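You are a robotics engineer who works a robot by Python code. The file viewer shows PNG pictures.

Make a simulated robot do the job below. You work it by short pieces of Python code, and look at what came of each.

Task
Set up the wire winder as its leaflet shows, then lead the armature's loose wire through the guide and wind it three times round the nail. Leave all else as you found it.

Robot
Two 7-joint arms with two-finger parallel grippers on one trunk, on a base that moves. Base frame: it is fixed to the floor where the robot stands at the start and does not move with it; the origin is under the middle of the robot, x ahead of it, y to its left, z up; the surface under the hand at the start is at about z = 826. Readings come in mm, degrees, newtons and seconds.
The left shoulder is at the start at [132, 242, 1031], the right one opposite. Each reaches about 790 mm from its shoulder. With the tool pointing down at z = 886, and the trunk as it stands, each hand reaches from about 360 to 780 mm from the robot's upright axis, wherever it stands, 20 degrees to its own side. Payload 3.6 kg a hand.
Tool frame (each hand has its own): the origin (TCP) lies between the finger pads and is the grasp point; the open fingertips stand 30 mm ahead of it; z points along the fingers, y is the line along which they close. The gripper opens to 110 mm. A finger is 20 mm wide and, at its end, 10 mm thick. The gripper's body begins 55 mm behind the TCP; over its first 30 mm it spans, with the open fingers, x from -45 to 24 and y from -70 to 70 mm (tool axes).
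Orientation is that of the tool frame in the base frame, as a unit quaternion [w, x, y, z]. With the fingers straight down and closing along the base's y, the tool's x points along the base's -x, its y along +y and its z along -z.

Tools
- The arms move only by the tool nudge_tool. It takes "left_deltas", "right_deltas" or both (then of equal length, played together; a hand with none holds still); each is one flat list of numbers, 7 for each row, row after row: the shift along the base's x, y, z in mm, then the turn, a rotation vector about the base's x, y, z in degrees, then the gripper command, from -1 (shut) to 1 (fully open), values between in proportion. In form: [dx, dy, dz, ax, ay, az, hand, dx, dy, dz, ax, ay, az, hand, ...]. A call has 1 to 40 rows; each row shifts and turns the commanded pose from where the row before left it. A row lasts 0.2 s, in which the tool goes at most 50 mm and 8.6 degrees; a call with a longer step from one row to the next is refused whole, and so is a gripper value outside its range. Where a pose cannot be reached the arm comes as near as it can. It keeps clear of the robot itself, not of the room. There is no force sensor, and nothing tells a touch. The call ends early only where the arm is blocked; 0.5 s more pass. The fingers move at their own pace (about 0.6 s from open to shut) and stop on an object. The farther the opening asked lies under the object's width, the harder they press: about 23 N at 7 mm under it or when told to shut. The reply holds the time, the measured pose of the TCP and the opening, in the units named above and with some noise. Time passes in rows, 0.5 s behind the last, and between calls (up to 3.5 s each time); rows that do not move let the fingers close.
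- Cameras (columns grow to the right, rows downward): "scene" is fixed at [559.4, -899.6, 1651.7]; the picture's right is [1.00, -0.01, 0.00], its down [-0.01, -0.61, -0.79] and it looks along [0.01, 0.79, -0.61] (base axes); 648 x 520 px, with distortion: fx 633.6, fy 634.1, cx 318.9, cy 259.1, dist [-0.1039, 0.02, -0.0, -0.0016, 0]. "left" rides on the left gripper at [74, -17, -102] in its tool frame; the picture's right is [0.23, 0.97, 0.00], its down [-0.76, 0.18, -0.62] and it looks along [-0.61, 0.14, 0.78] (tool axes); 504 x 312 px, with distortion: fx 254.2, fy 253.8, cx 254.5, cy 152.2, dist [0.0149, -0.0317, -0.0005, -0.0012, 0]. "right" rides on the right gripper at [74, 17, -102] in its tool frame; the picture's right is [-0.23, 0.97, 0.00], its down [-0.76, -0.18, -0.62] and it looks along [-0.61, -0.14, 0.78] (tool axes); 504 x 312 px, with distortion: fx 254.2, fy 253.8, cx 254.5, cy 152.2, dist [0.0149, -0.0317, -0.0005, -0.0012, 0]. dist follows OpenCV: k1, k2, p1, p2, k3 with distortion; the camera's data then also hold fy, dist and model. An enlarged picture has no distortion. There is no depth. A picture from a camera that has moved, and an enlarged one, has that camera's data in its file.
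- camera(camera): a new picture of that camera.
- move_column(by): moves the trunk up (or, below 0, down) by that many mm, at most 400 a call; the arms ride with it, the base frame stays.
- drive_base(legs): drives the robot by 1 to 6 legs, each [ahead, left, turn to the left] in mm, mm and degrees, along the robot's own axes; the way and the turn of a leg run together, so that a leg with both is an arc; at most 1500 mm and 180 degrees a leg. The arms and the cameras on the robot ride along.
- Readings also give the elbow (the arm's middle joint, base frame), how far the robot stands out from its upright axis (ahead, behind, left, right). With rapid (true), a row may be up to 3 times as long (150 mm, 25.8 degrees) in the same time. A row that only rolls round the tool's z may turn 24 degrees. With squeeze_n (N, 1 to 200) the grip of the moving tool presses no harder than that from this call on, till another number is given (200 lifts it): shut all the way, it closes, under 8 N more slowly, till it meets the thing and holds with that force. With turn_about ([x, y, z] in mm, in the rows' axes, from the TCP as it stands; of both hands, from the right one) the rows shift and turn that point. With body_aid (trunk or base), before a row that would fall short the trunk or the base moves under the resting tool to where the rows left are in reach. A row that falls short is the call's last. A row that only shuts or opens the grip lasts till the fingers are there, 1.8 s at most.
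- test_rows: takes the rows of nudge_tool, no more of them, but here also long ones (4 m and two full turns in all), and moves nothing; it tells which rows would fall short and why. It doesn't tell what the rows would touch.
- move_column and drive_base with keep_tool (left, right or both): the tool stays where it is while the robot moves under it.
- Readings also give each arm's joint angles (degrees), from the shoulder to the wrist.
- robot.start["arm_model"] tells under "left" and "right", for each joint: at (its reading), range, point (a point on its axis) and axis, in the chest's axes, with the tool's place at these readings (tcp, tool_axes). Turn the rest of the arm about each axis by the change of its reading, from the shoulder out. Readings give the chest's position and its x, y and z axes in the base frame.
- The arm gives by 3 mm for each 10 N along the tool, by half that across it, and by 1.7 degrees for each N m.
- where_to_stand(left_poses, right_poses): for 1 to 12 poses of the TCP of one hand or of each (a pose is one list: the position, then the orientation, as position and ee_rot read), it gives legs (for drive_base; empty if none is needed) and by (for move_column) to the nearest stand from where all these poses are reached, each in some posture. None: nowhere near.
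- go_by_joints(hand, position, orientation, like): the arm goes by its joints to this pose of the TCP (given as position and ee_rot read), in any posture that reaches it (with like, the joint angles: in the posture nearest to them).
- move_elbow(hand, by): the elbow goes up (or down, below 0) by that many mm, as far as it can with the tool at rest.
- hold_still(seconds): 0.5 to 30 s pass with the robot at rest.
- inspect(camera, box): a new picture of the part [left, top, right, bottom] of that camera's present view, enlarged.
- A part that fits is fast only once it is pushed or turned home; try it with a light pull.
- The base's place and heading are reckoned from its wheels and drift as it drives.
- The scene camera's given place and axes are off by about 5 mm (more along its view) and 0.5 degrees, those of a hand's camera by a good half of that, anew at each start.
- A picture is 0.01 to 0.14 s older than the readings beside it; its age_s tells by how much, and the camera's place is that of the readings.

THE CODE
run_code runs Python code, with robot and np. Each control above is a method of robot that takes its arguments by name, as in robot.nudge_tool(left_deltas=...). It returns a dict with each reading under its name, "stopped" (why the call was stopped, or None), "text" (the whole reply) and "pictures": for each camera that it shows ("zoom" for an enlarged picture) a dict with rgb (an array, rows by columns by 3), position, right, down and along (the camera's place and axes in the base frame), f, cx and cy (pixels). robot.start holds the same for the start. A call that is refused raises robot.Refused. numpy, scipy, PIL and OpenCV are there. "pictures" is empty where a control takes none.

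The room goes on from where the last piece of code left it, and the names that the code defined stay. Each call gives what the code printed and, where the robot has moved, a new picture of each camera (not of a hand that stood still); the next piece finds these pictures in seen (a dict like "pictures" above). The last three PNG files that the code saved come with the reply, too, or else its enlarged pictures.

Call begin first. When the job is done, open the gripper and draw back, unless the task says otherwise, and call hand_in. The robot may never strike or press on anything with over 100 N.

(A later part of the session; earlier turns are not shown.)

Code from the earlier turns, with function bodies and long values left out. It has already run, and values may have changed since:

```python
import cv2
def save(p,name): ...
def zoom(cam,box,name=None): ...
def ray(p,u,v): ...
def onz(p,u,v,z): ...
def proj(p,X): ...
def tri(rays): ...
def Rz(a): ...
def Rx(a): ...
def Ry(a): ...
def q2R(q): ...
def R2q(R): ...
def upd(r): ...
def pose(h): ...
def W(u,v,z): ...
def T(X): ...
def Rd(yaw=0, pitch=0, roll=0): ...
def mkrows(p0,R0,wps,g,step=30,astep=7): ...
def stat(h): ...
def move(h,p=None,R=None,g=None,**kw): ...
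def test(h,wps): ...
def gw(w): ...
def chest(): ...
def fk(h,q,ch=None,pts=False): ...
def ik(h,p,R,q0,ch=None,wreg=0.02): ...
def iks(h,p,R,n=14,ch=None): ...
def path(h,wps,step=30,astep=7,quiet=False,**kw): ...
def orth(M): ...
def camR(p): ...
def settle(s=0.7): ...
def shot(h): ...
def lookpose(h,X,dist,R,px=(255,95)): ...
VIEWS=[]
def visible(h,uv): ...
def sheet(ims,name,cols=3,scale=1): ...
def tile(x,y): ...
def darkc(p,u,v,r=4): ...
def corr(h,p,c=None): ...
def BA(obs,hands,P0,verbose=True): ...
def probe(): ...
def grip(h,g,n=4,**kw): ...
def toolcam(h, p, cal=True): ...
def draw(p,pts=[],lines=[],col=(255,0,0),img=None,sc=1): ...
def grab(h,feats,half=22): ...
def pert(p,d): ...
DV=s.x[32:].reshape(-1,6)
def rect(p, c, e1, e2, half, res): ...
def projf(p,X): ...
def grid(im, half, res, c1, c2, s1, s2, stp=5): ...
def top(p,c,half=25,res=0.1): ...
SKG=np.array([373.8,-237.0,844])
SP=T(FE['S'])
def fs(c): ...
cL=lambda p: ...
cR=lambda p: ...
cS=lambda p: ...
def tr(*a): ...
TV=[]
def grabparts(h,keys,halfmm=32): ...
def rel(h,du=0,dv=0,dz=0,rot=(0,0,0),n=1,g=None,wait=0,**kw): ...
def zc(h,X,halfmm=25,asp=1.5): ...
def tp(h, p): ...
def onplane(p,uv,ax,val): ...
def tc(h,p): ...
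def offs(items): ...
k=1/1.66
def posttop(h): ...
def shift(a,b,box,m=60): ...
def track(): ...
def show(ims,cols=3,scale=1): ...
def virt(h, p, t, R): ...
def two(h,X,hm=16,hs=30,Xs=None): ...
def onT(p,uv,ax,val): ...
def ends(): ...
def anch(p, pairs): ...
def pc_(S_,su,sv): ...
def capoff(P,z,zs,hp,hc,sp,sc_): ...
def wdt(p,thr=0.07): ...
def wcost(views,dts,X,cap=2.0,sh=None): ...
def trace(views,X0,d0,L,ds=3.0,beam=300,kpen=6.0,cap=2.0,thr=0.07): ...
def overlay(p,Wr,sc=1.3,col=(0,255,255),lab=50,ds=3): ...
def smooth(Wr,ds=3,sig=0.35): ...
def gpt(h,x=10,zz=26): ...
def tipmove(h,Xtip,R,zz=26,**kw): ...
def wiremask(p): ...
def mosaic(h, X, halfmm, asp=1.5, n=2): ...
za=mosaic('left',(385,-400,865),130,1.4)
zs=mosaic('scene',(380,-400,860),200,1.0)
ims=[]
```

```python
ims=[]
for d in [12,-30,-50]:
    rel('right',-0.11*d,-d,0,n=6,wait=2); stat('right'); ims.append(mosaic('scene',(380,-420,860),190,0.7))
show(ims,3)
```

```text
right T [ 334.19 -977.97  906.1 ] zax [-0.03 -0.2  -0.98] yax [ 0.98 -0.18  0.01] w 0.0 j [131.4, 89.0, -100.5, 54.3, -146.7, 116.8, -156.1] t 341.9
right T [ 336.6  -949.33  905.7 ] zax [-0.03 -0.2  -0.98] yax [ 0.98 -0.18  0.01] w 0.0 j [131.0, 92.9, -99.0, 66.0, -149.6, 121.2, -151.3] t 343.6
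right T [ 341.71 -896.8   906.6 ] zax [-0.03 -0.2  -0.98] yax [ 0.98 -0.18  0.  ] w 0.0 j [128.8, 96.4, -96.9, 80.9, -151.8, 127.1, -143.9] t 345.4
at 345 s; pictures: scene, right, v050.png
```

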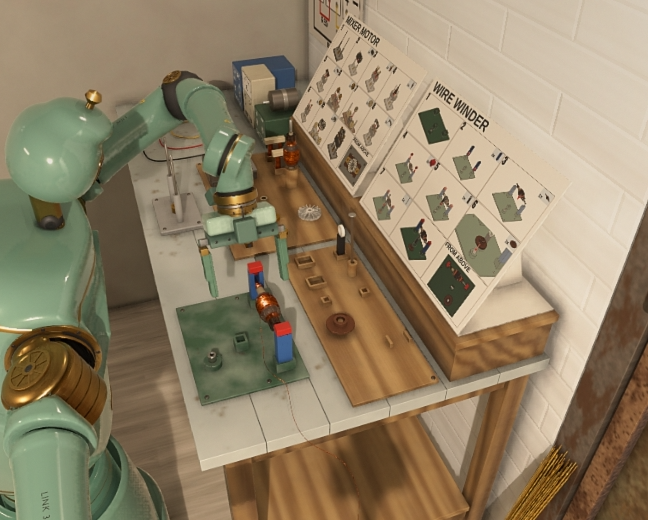

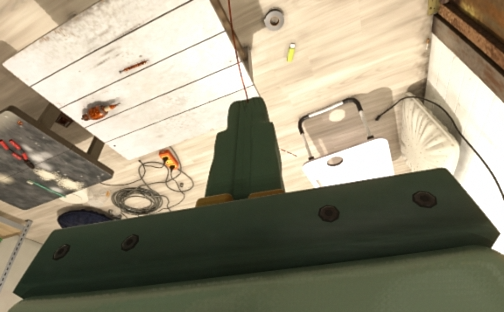

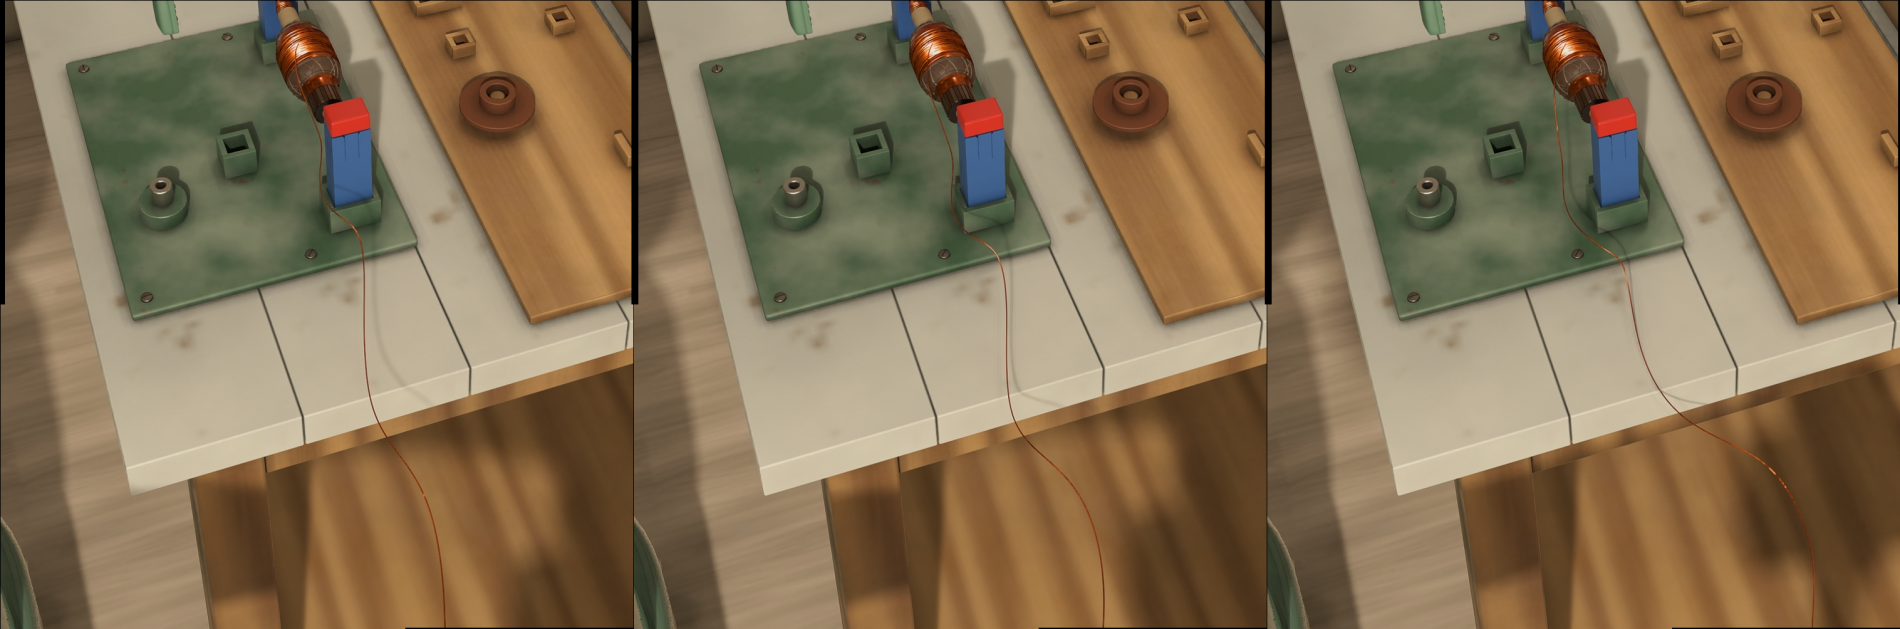

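```python
path('left',[(W(450,-130,1010),Rd(-50,10)),(W(590,-50,985),Rd(0,10),gw(60))]); settle(0.7)
g1=zc('left',(637,-49.5,870),40)
def front(p,c,half=25,res=0.125): return grid(rect(p,c,(0,-1,0),(0,0,-1),half,res),half,res,c[1],c[2],-1,-1)
def side(p,c,half=25,res=0.125): return grid(rect(p,c,(1,0,0),(0,0,-1),half,res),half,res,c[0],c[2],1,-1)
path('left',[(W(600,-50,1010),Rd(-45,0)),(W(636.5,-45,975),Rd(-90),gw(34))]); settle(0.7)
g2=zc('left',(637,-49.5,875),36); g3=zc('scene',(637,-49.5,870),50,1.25)
show([g1,g2,g3],3)
show([front(g1,(634,-49.5,885)),front(g1,(630,-49.5,870)),side(g2,(637,-43,875)),side(g3,(637,-56,875))],4)
```

```text
left T [590.33 -49.38 983.3 ] zax [ 0.17  0.   -0.99] yax [0. 1. 0.] w 60.2 j [143.6, 24.2, -119.4, 82.5, 143.1, -91.4, 76.5] t 348.9
left T [638.42 -44.85 975.3 ] zax [ 0.   -0.01 -1.  ] yax [1.   0.01 0.  ] w 33.9 j [125.0, 16.6, -96.4, 53.0, 145.9, -121.6, -10.8] t 353.0
at 354 s; pictures: scene, left, v051.png, v052.png
```

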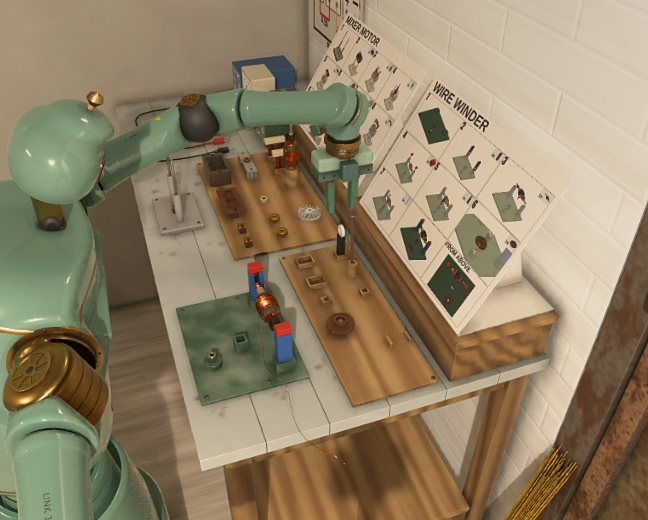

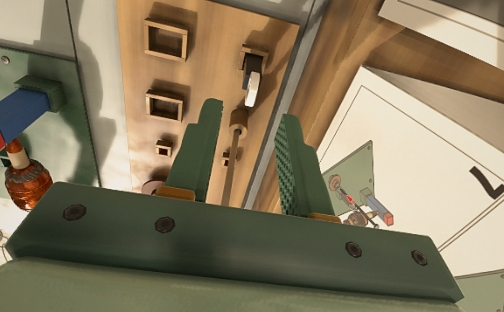

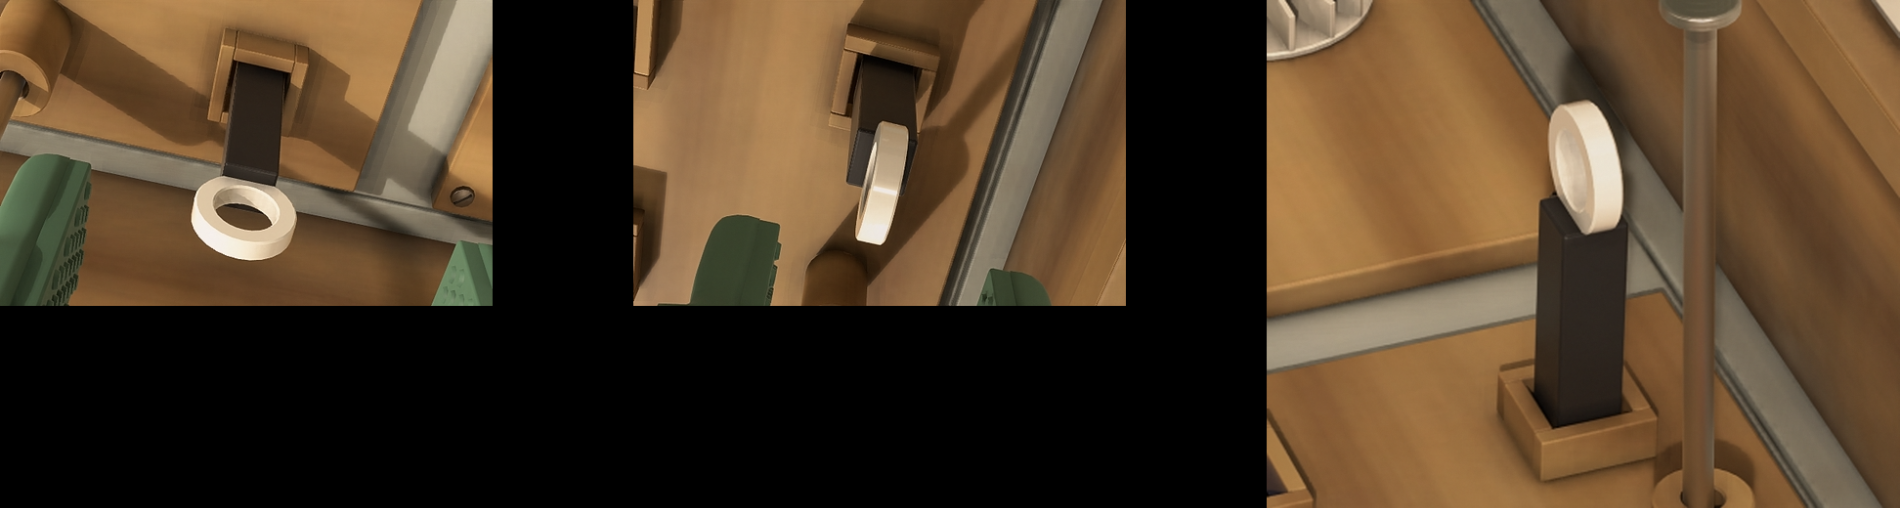

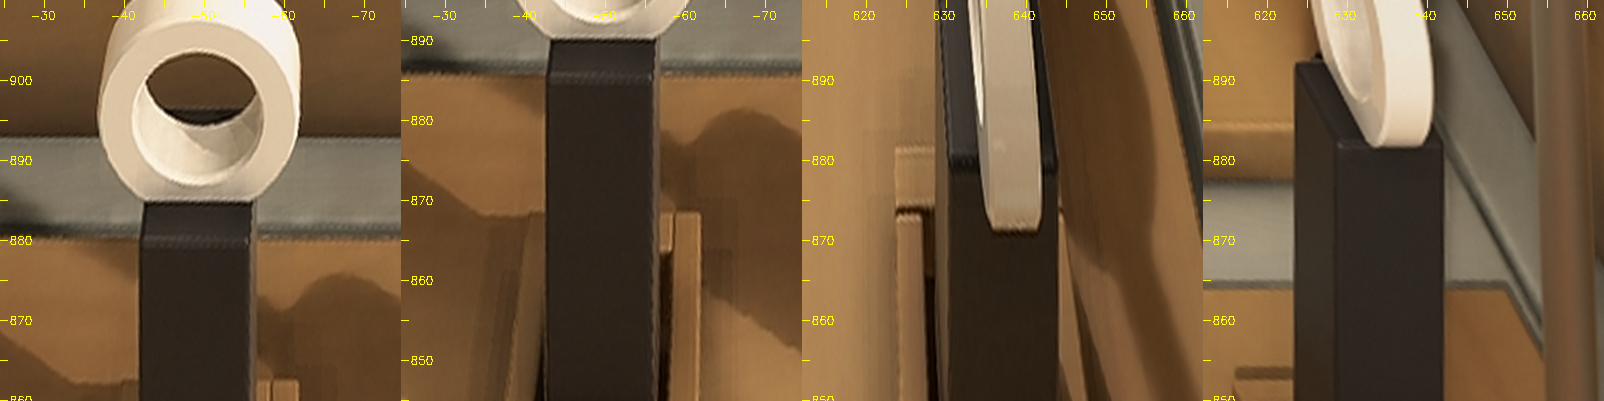

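```python
move('left',W(637,-48.5,935),Rd(-90),step=15); settle(0.5); z1=zc('left',(637,-49.5,880),30); print(T(tp('left',z1)[0]))
rel('left',0,0,-37,n=5,wait=2); stat('left'); z2=zc('left',(637,-49.5,875),30); t,R=tp('left',z2); print(T(t))
zs=zc('scene',(637,-70,920),80,1.25)
show([z1,z2,side(z2,(637,-42.7,870)),zs],2)
```

```text
left T [635.9  -49.49 936.3 ] zax [ 0.  0. -1.] yax [1. 0. 0.] w 33.9 j [121.0, 18.0, -96.0, 57.5, 140.1, -116.5, -11.4] t 354.9
[634.24 -49.33 937.08]
left T [636.   -49.21 898.2 ] zax [ 0.  0. -1.] yax [1. 0. 0.] w 33.9 j [116.8, 18.8, -96.8, 59.5, 135.0, -110.8, -13.5] t 356.8
[633.58 -48.46 898.63]
at 357 s; pictures: scene, left, v053.png
```

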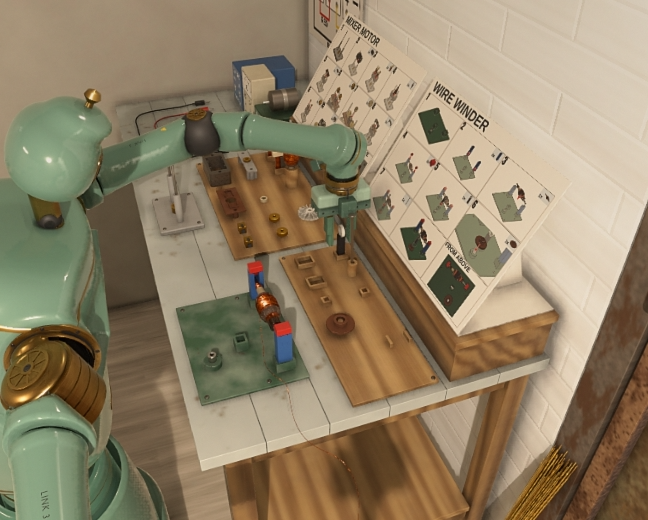

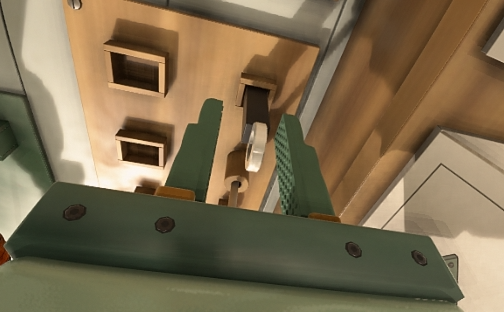

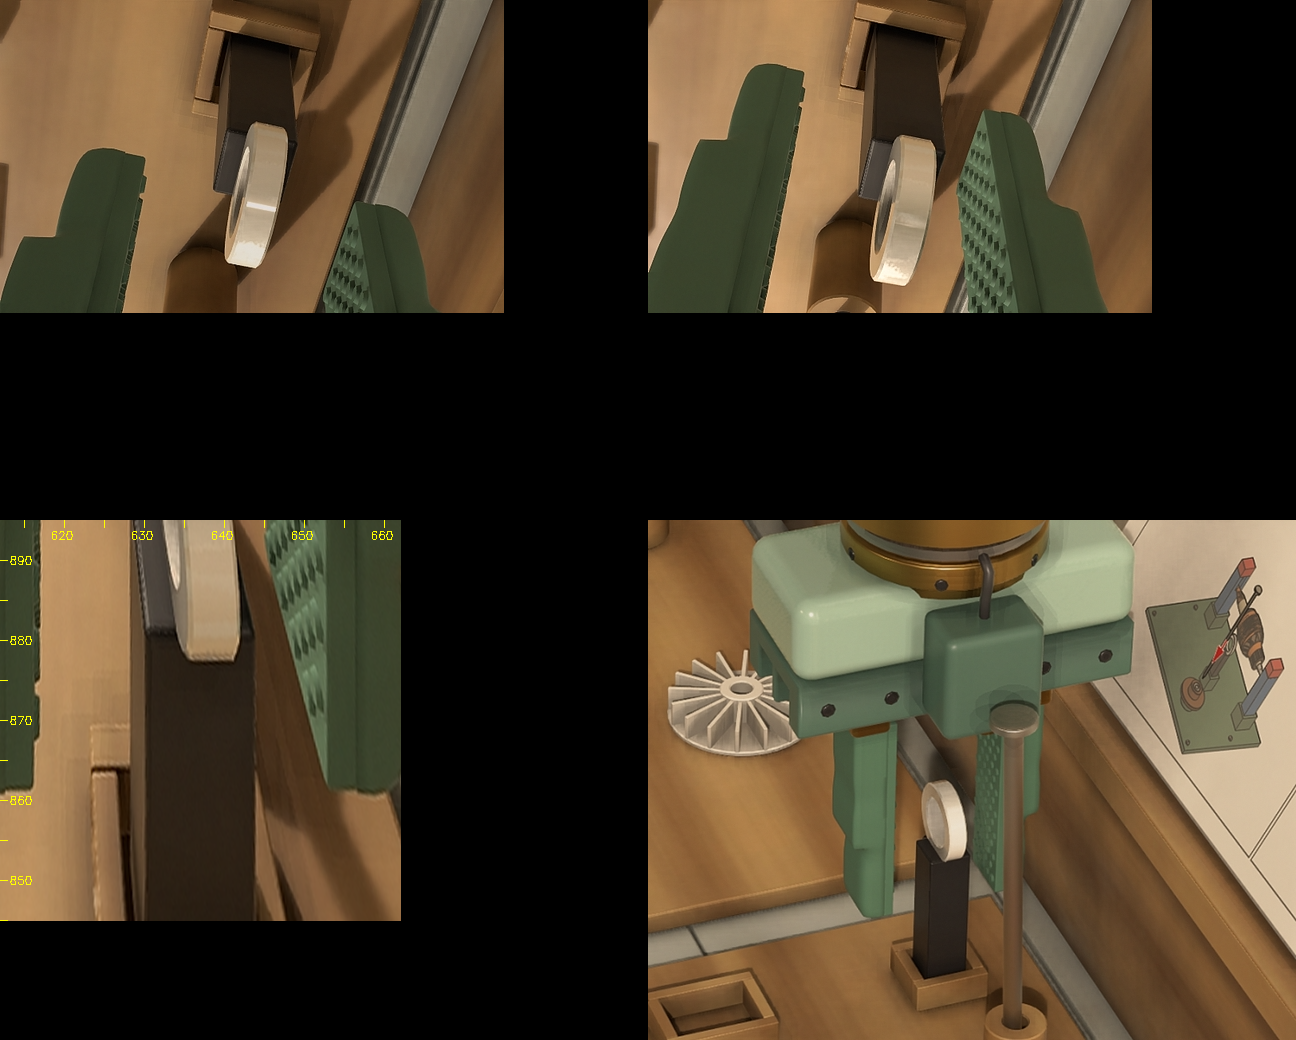

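```python
rel('left',3.0,0,0,wait=1); print(grip('left',-1,n=3)); rel('left',0,0,14,n=4); rel('left',-10,3,40,n=3)
path('left',[(W(560,-50,1005),Rd(-90)),(W(373.8,-190,1005),Rd(-90)),(W(373.8,-236,990),Rd(-90)),(W(373.8,-236,927),Rd(-90))],step=25); settle(0.7); stat('left')
z,zs=two('left',SKG+[0,5,5],16,25)
```

```text
13.2
left T [ 373.74 -235.46  926.2 ] zax [ 0.  0. -1.] yax [1. 0. 0.] w 13.2 j [135.4, 6.4, -99.4, 107.6, 141.8, -91.9, 33.7] t 364.7
left T [ 373.8  -235.58  926.6 ] zax [ 0.  0. -1.] yax [1. 0. 0.] w 13.2 j [135.4, 6.4, -99.4, 107.5, 141.9, -91.9, 33.7] t 365.4
at 365 s; pictures: scene, left, v054.png
```

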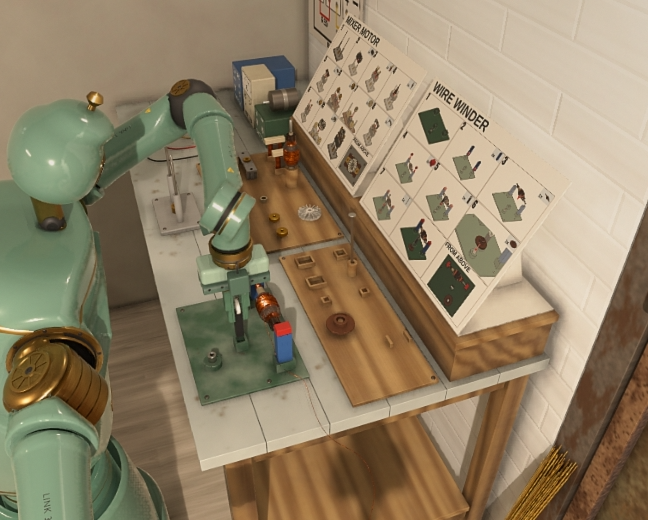

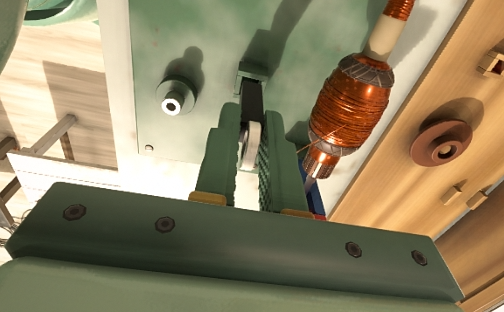

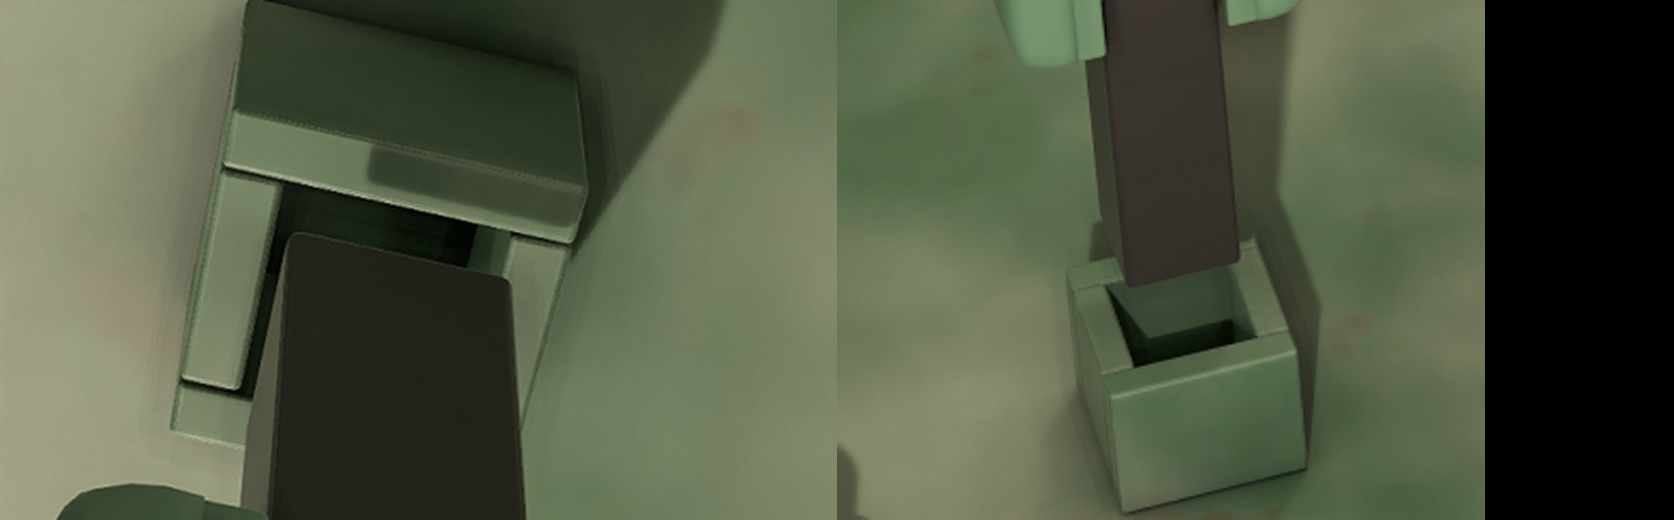

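```python
def offs2(items):
    it=[]
    for p,X,cl,a,c in items:
        X=np.array(X,float); d=proj(p,W(*(X+cl)))[0]-proj(p,W(*X))[0]; it.append((p,X,np.array(a,float)+d,np.array(c,float)))
    return offs(it)
m=lambda a:np.mean(np.array(a,float),0)
o,e=offs2([(z,SKG+[0,7.35,0],[0,-0.5,0],m([(283,184),(513,235)])*k,m([(289,231),(511,280)])*k),(zs,SKG+[0,-7.35,0],[0,0.5,0],m([(1134,368),(1258,338)])-[837,0],m([(1126,289),(1241,261)])-[837,0])]); print(o,e)
rel('left',-o[0],-o[1],-(o[2]-2.5),n=3,wait=2); stat('left')
z,zs=two('left',SKG+[0,5,2],16,25)
```

```text
[-0.2   1.88 10.72] [ 0.05  0.01 -0.05  0.01]
left T [ 374.52 -237.83  918.8 ] zax [ 0.  0. -1.] yax [1. 0. 0.] w 13.2 j [134.5, 6.0, -99.9, 107.5, 140.5, -91.2, 33.8] t 366.4
at 366 s; pictures: scene, left, v055.png
```

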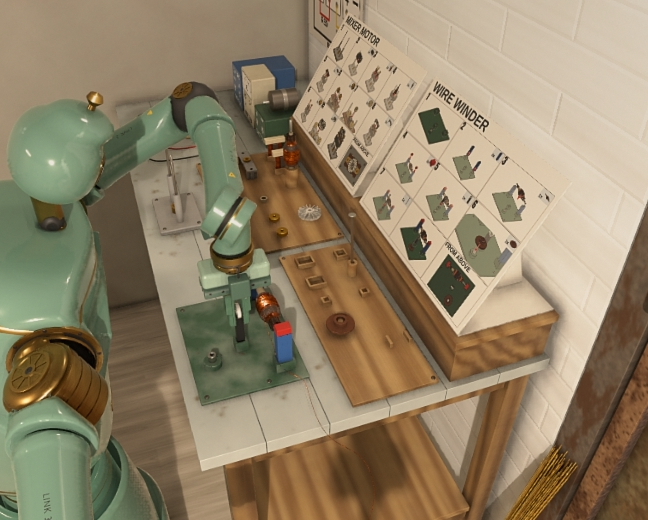

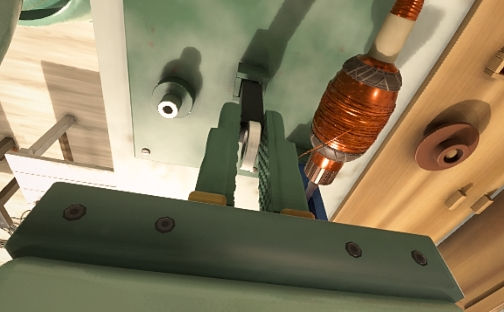

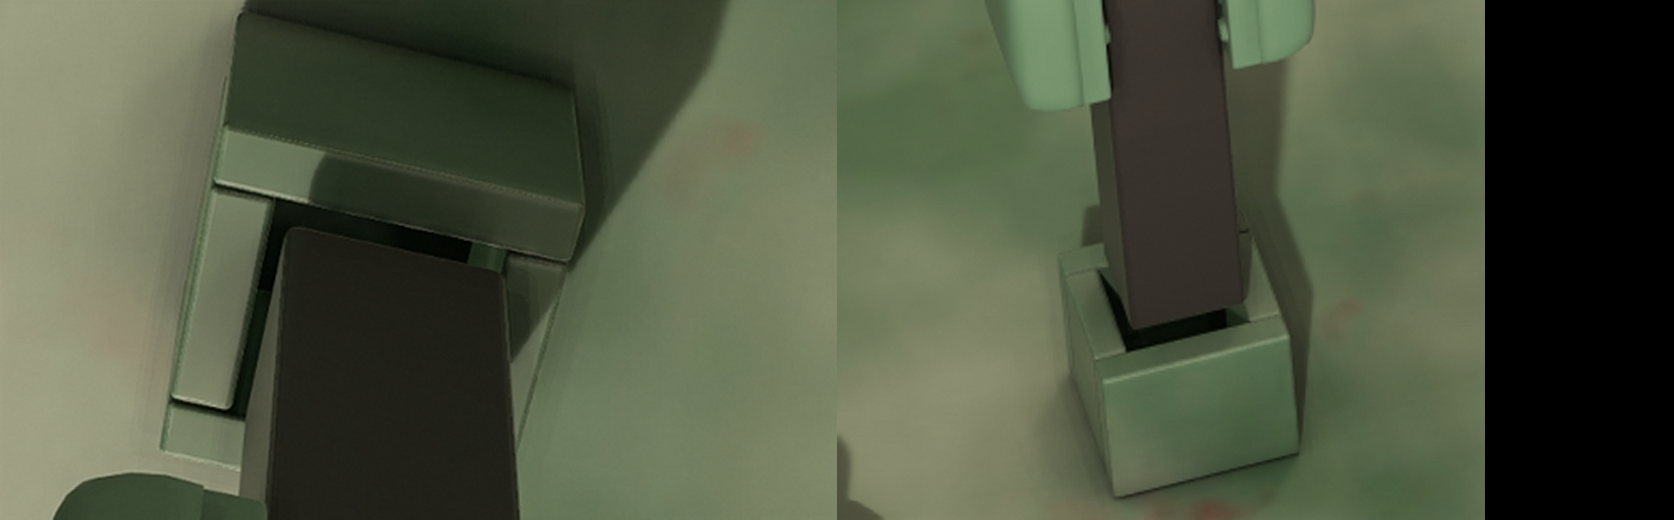

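```python
o,e=offs2([(z,SKG+[0,7.35,0],[0,-0.5,0],m([(274,200),(507,253)])*k,m([(286,225),(504,273)])*k),(zs,SKG+[0,-7.35,0],[0,0.5,0],m([(1127,352),(1252,322)])-[837,0],m([(1131,331),(1246,303)])-[837,0])]); print(o,e)
rel('left',-o[0],-o[1],0,wait=1); rel('left',0,0,-8,n=4,wait=1); stat('left'); z0=pose('left')[0][2]
z,zs=two('left',SKG+[0,5,2],16,25)
```

```text
[0.3  0.2  2.57] [-0.04 -0.01  0.05 -0.01]
left T [ 374.08 -237.58  911.6 ] zax [ 0.  0. -1.] yax [1. 0. 0.] w 13.2 j [133.7, 5.8, -100.3, 108.0, 139.2, -90.5, 34.1] t 368.2
at 368 s; pictures: scene, left, v056.png
```

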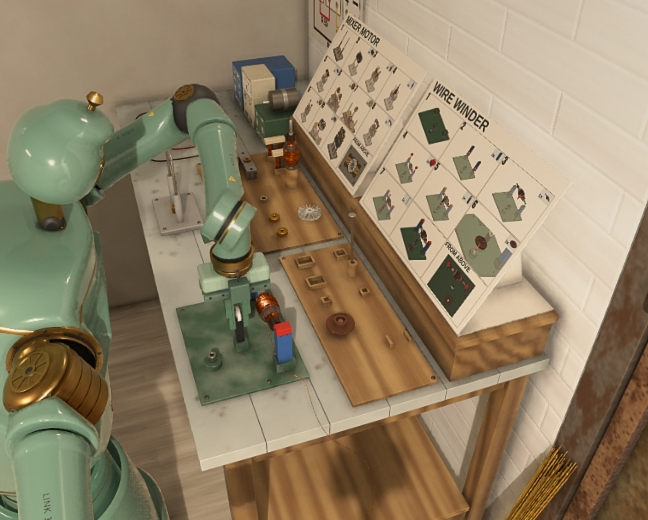

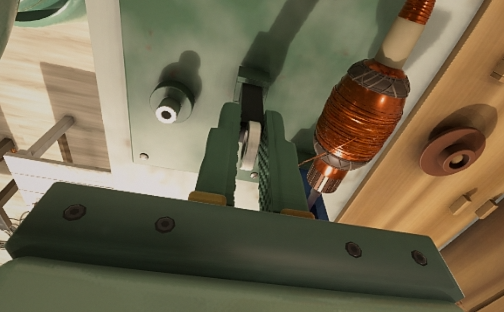

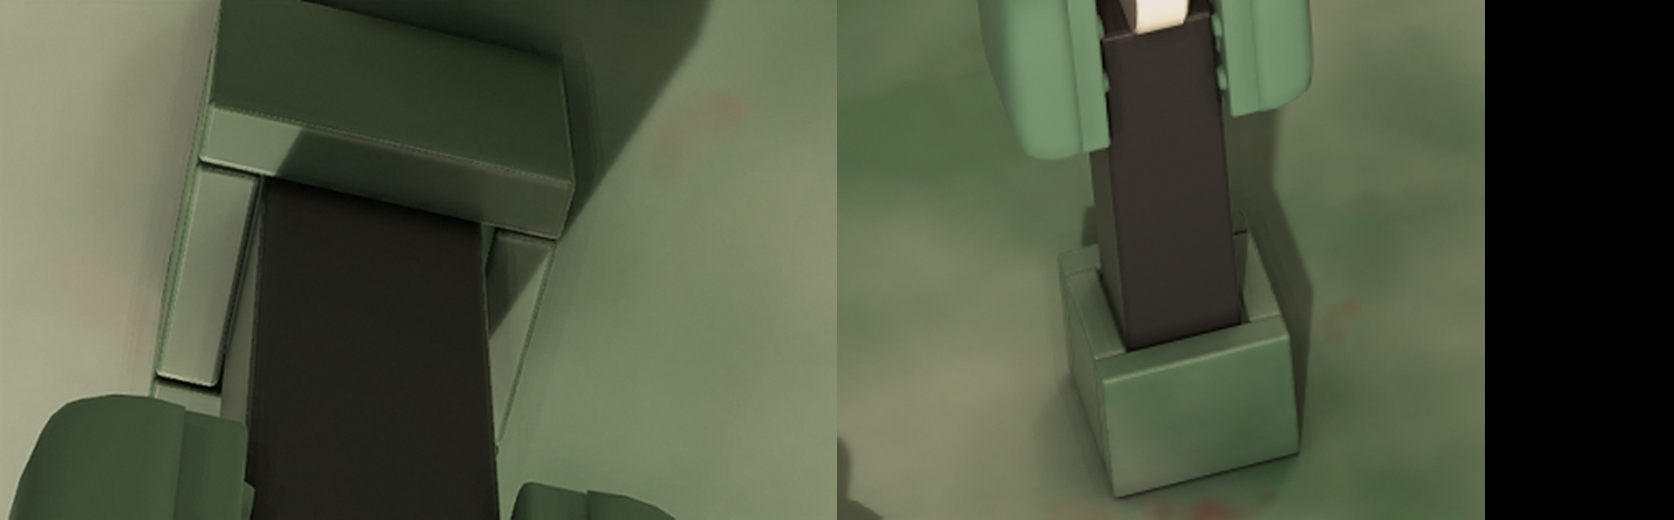

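```python
rel('left',0.3,0,-11,n=4,wait=1); stat('left')
for dz in [-4,-4]: rel('left',0,0,dz,n=2,wait=1); stat('left')
rel('left',0,0,5,wait=1); stat('left'); grip('left',gw(24),n=2); rel('left',0,0,75,n=5,wait=2)
gz=zc('left',(373.8,-237,875),35); gs=zc('scene',(373.8,-237,870),50,1.25); show([gz,gs],2)
ims=[]
for z_ in [836,848]: ims+=[top(V['z']['d'],(560,-247,z_),28,0.15) for V in TV if 'd' in V['z']]
show(ims,5)
```

```text
left T [ 374.81 -236.98  901.5 ] zax [ 0.  0. -1.] yax [1. 0. 0.] w 13.2 j [132.4, 5.5, -101.1, 108.1, 137.4, -89.6, 34.2] t 369.3
left T [ 374.52 -236.57  896.6 ] zax [-0.  0. -1.] yax [ 1.  0. -0.] w 13.2 j [132.0, 5.4, -101.4, 108.2, 136.8, -89.3, 34.3] t 370.0
left T [ 374.43 -236.53  896.4 ] zax [ 0.  0. -1.] yax [ 1. -0.  0.] w 13.2 j [131.9, 5.4, -101.4, 108.2, 136.6, -89.3, 34.3] t 370.7
left T [ 374.43 -236.53  896.7 ] zax [ 0.  0. -1.] yax [ 1. -0.  0.] w 13.2 j [132.1, 5.4, -101.4, 108.3, 136.8, -89.3, 34.4] t 371.3
at 374 s; pictures: scene, left, v057.png, v058.png
```

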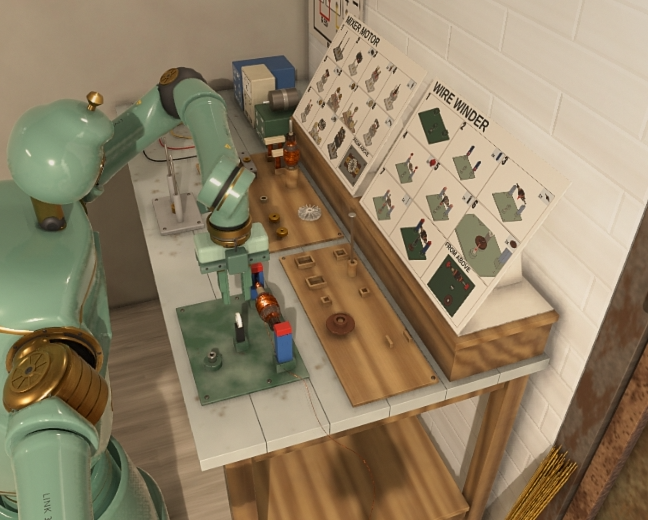

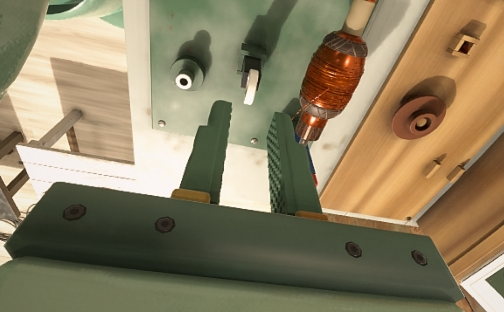

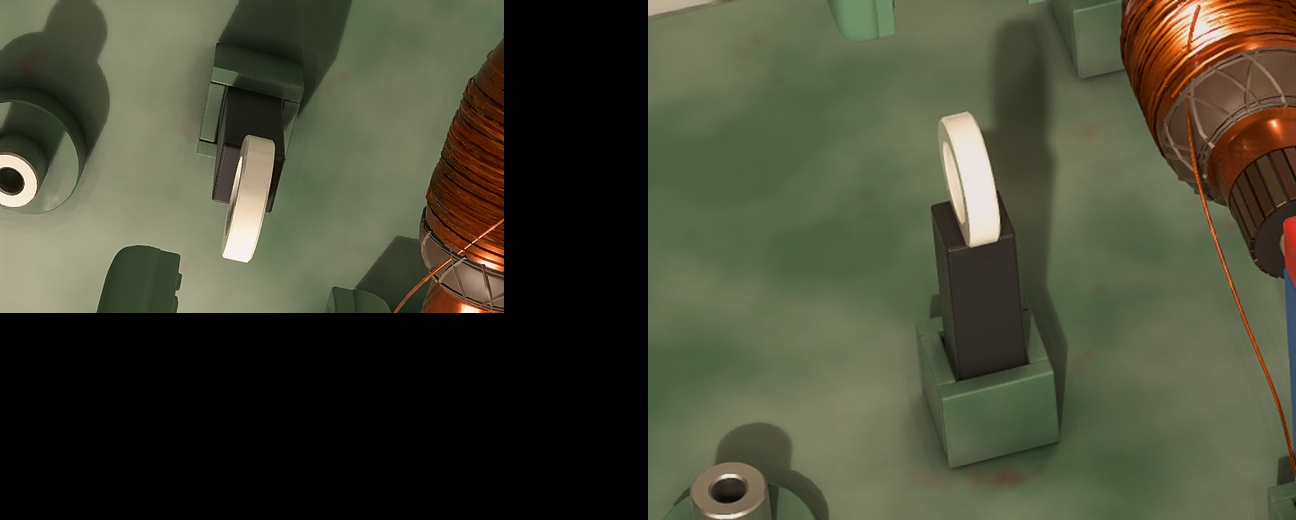

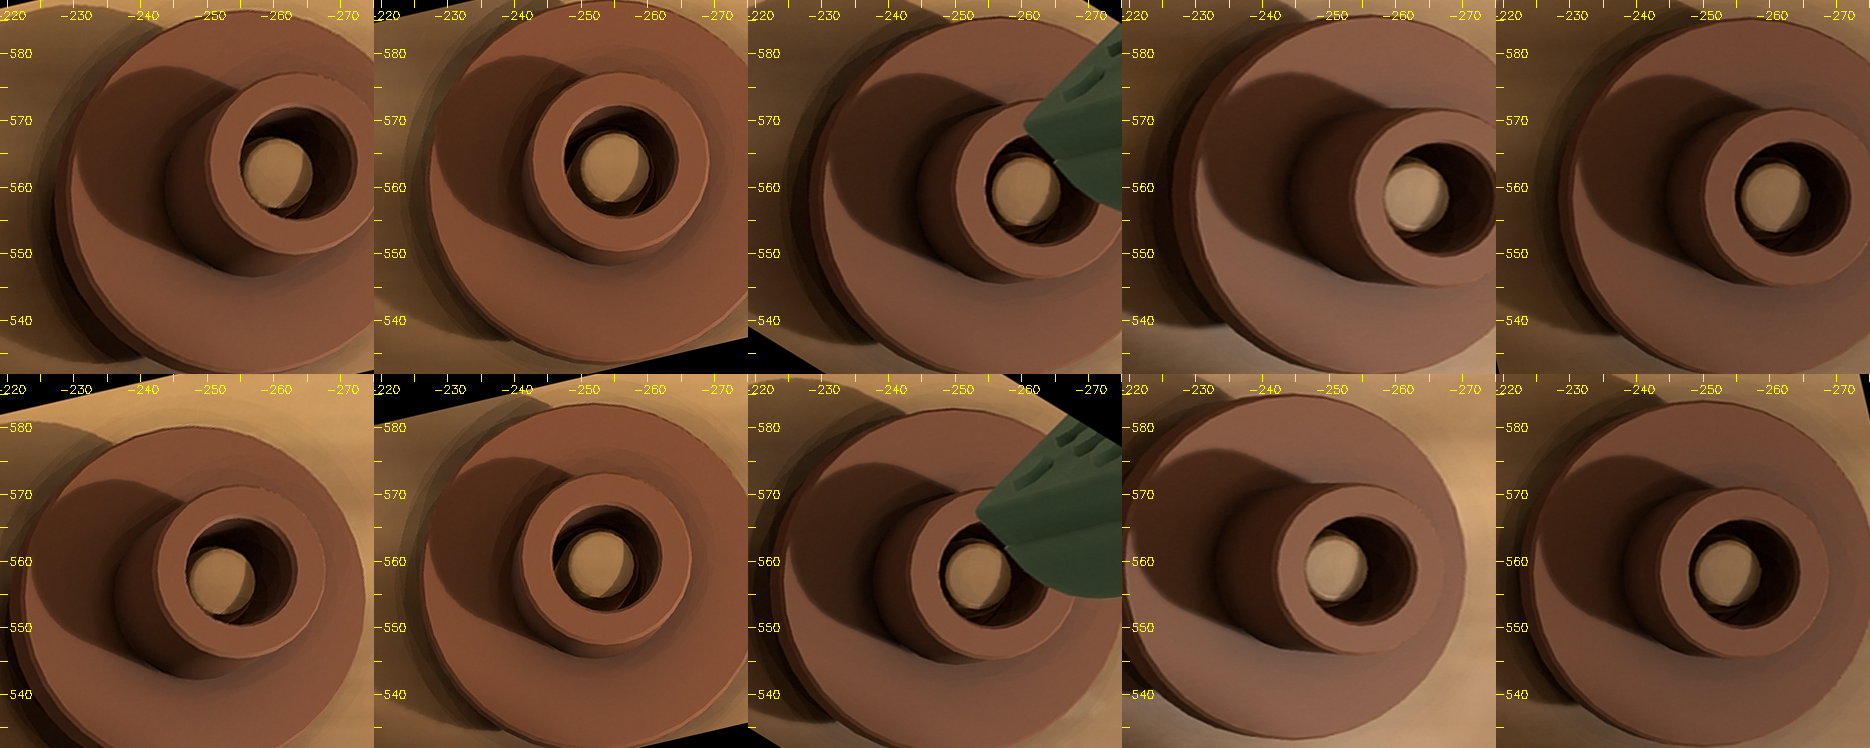

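```python
DC=np.array([558.6,-253.7,850])
path('left',[(W(400,-237,1000),Rd(-70),gw(44)),(W(520,-253.7,990),Rd(0)),(W(558.6,-253.7,960),Rd(0)),(W(558.6,-253.7,895),Rd(0))]); settle(0.7)
z1=zc('left',DC+[0,0,-4],34); print(T(tp('left',z1)[0]))
show([z1,top(z1,DC,28,0.14),top(z1,DC+[0,0,-12],28,0.14),top(VIEWS[11]['z']['S'] if False else pert(cL(VIEWS[11]['z']['S']),DV[11]),SP,20,0.1)],4)
```

```text
left T [ 558.18 -253.23  894.7 ] zax [ 0. -0. -1.] yax [ 0.  1. -0.] w 43.9 j [122.1, -4.8, -102.9, 59.4, 141.0, -102.9, 94.2] t 377.9
[ 556.98 -253.48  895.79]
at 379 s; pictures: scene, left, v059.png
```

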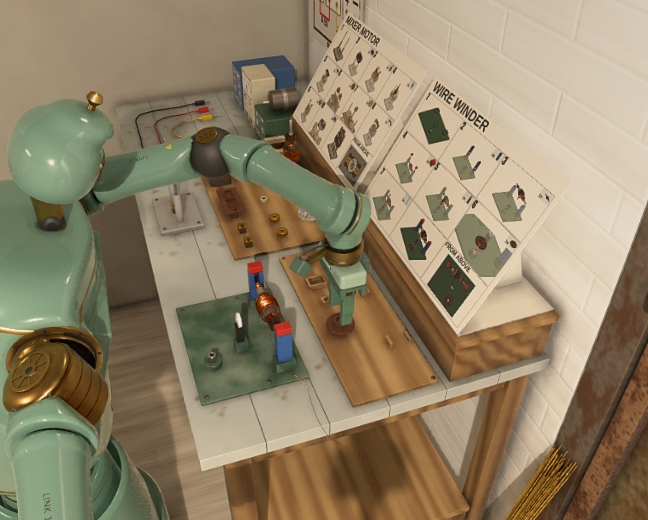

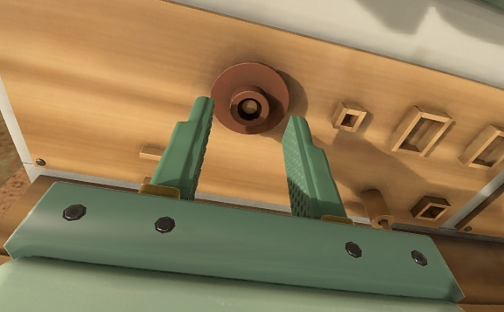

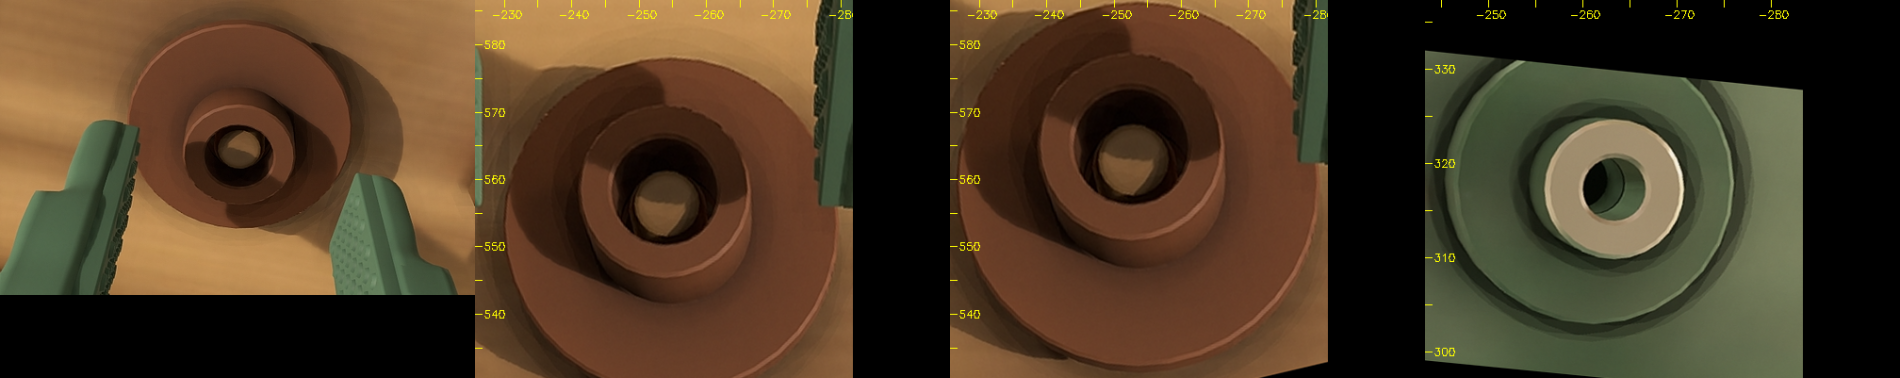

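```python
rel('left',1.2,-0.3,-23.8,n=4,wait=2); stat('left'); print(grip('left',-1,n=3)); zg0=zc('left',DC,34); tg0=tp('left',zg0)
rel('left',0,0,15,n=4); rel('left',0,0,40,n=2)
path('left',[(W(550,-255,985),Rd(0)),(W(330,-263.4,985),Rd(0)),(W(345,-263.4,960),Rd(0))],step=25); settle(0.7)
z=zc('left',(325,-263.4,880),50); show([zg0,z],2,1.5)
```

```text
left T [ 559.88 -253.49  871.3 ] zax [ 0. -0. -1.] yax [ 0.  1. -0.] w 43.9 j [119.6, -4.7, -103.5, 59.8, 137.9, -100.3, 93.4] t 379.9
24.1
MISS [-0.64  0.73 -1.8 ] | ["left joints allow a turn about the tool's z of: [350.0, -70.0]", 'trunk travel left (down, up): [-151.0, 612.0]']
left T [ 344.36 -262.67  958.2 ] zax [ 0. -0. -1.] yax [ 0.  1. -0.] w 24.1 j [138.9, 1.8, -94.5, 105.6, 147.4, -94.8, 128.6] t 385.8
at 387 s; pictures: scene, left, v060.png
```

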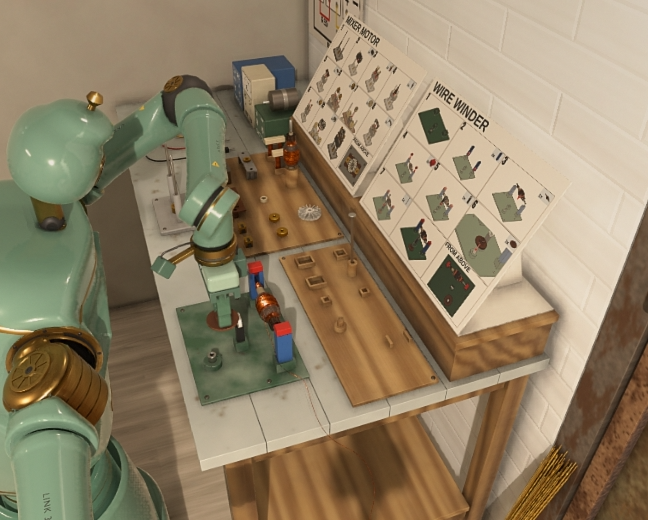

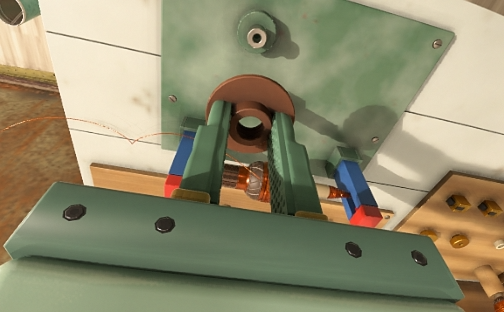

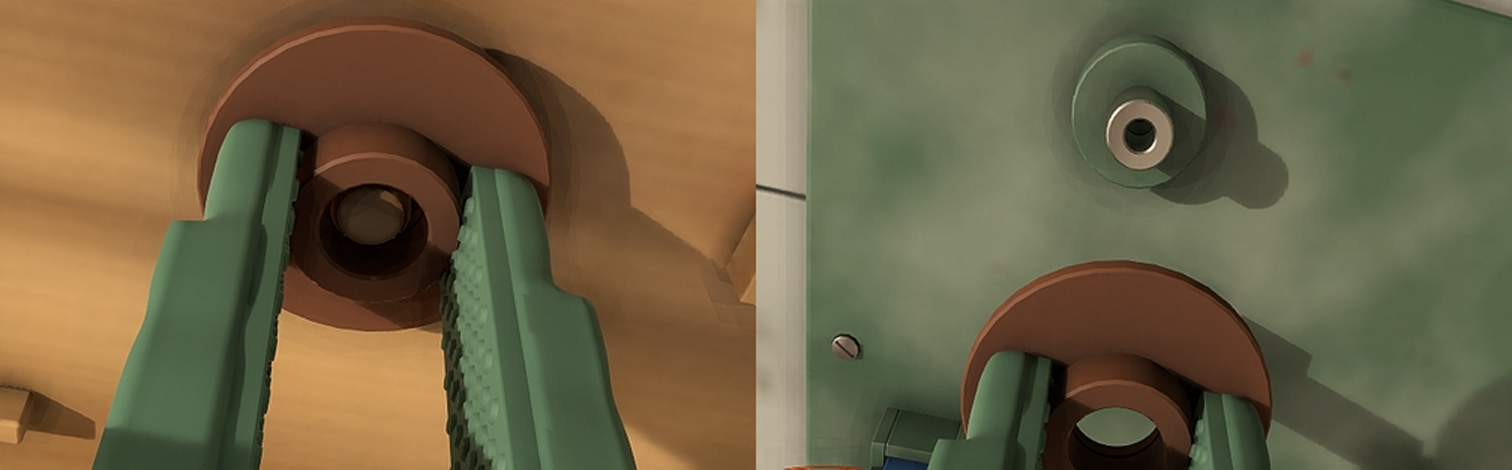

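```python
path('left',[(W(318.3,-263.4,950),Rd(0)),(W(318.3,-263.4,891),Rd(0))],step=15); settle(0.7); stat('left')
z=zc('left',SP+[0,0,12],17); zs=zc('scene',SP+[0,0,5],36,1.25); t,R=tp('left',z); print(T(t))
show([cv2.resize(z['rgb'],None,fx=1.66,fy=1.66,interpolation=cv2.INTER_CUBIC),zs],2)
tt=T(t); show([top(z,(318,-263.4,tt[2]-21.3),16,0.08),top(z,(318,-263.4,tt[2]-34),16,0.08),top(z,(318,-263.4,851),16,0.08)])
```

```text
left T [ 318.46 -263.41  891.  ] zax [ 0.  0. -1.] yax [-0.01  1.    0.  ] w 24.1 j [133.9, -0.9, -98.6, 113.0, 135.9, -86.3, 134.7] t 388.2
left T [ 318.11 -263.5   890.9 ] zax [ 0.  0. -1.] yax [-0.01  1.    0.  ] w 24.1 j [133.9, -1.0, -98.6, 113.0, 135.8, -86.3, 134.7] t 389.0
[ 317.48 -263.15  891.4 ]
at 389 s; pictures: scene, left, v061.png, v062.png
```

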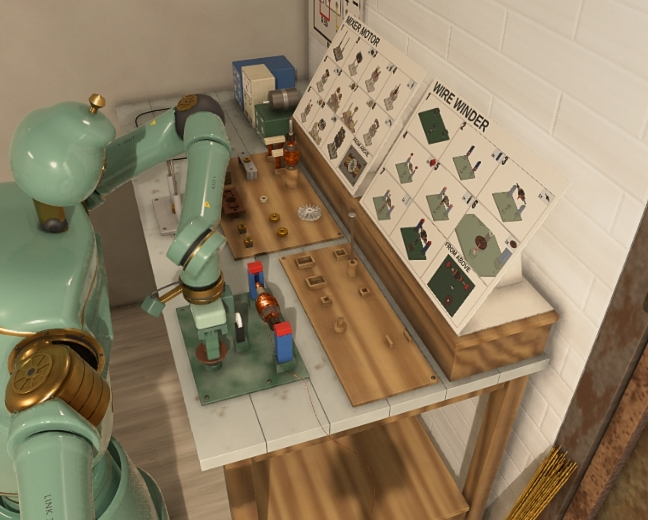

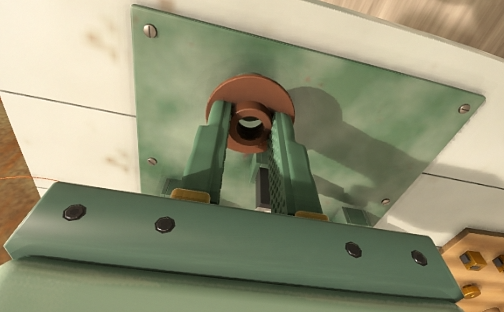

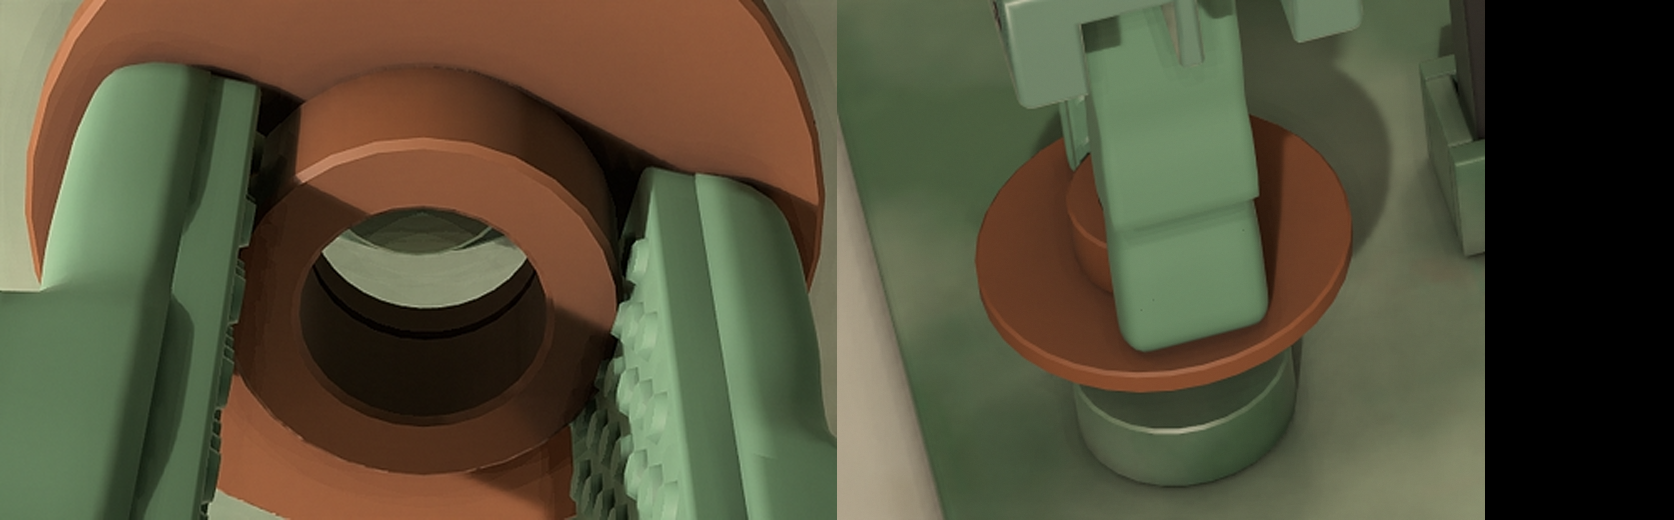

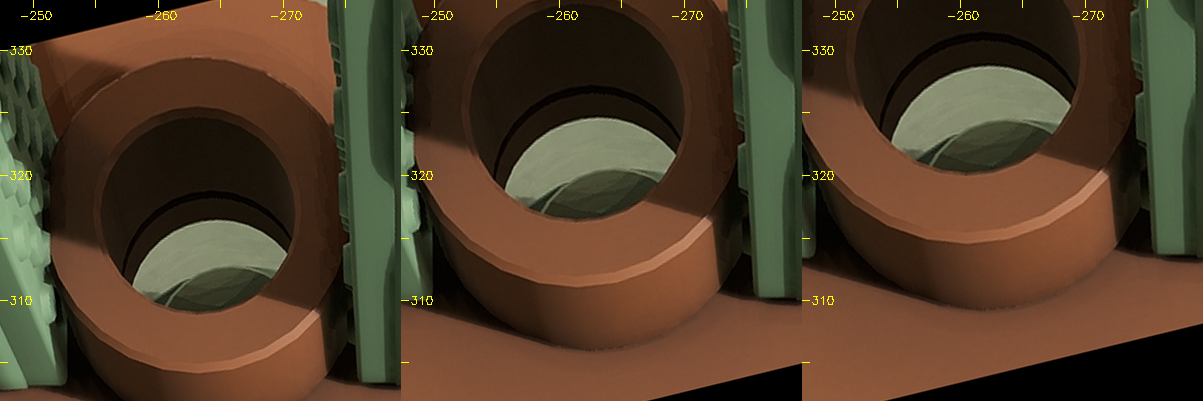

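```python
rel('left',0.2,-0.1,-11,n=5,wait=1); stat('left')
z=zc('left',SP+[0,0,2],17); zs=zc('scene',SP+[0,0,0],36,1.25)
show([cv2.resize(z['rgb'],None,fx=1.66,fy=1.66,interpolation=cv2.INTER_CUBIC),zs],2)
```

```text
left T [ 317.39 -263.15  880.1 ] zax [ 0.  0. -1.] yax [-0.01  1.    0.  ] w 24.1 j [132.7, -1.2, -99.7, 113.4, 133.7, -85.2, 134.9] t 390.2
at 390 s; pictures: scene, left, v063.png
```

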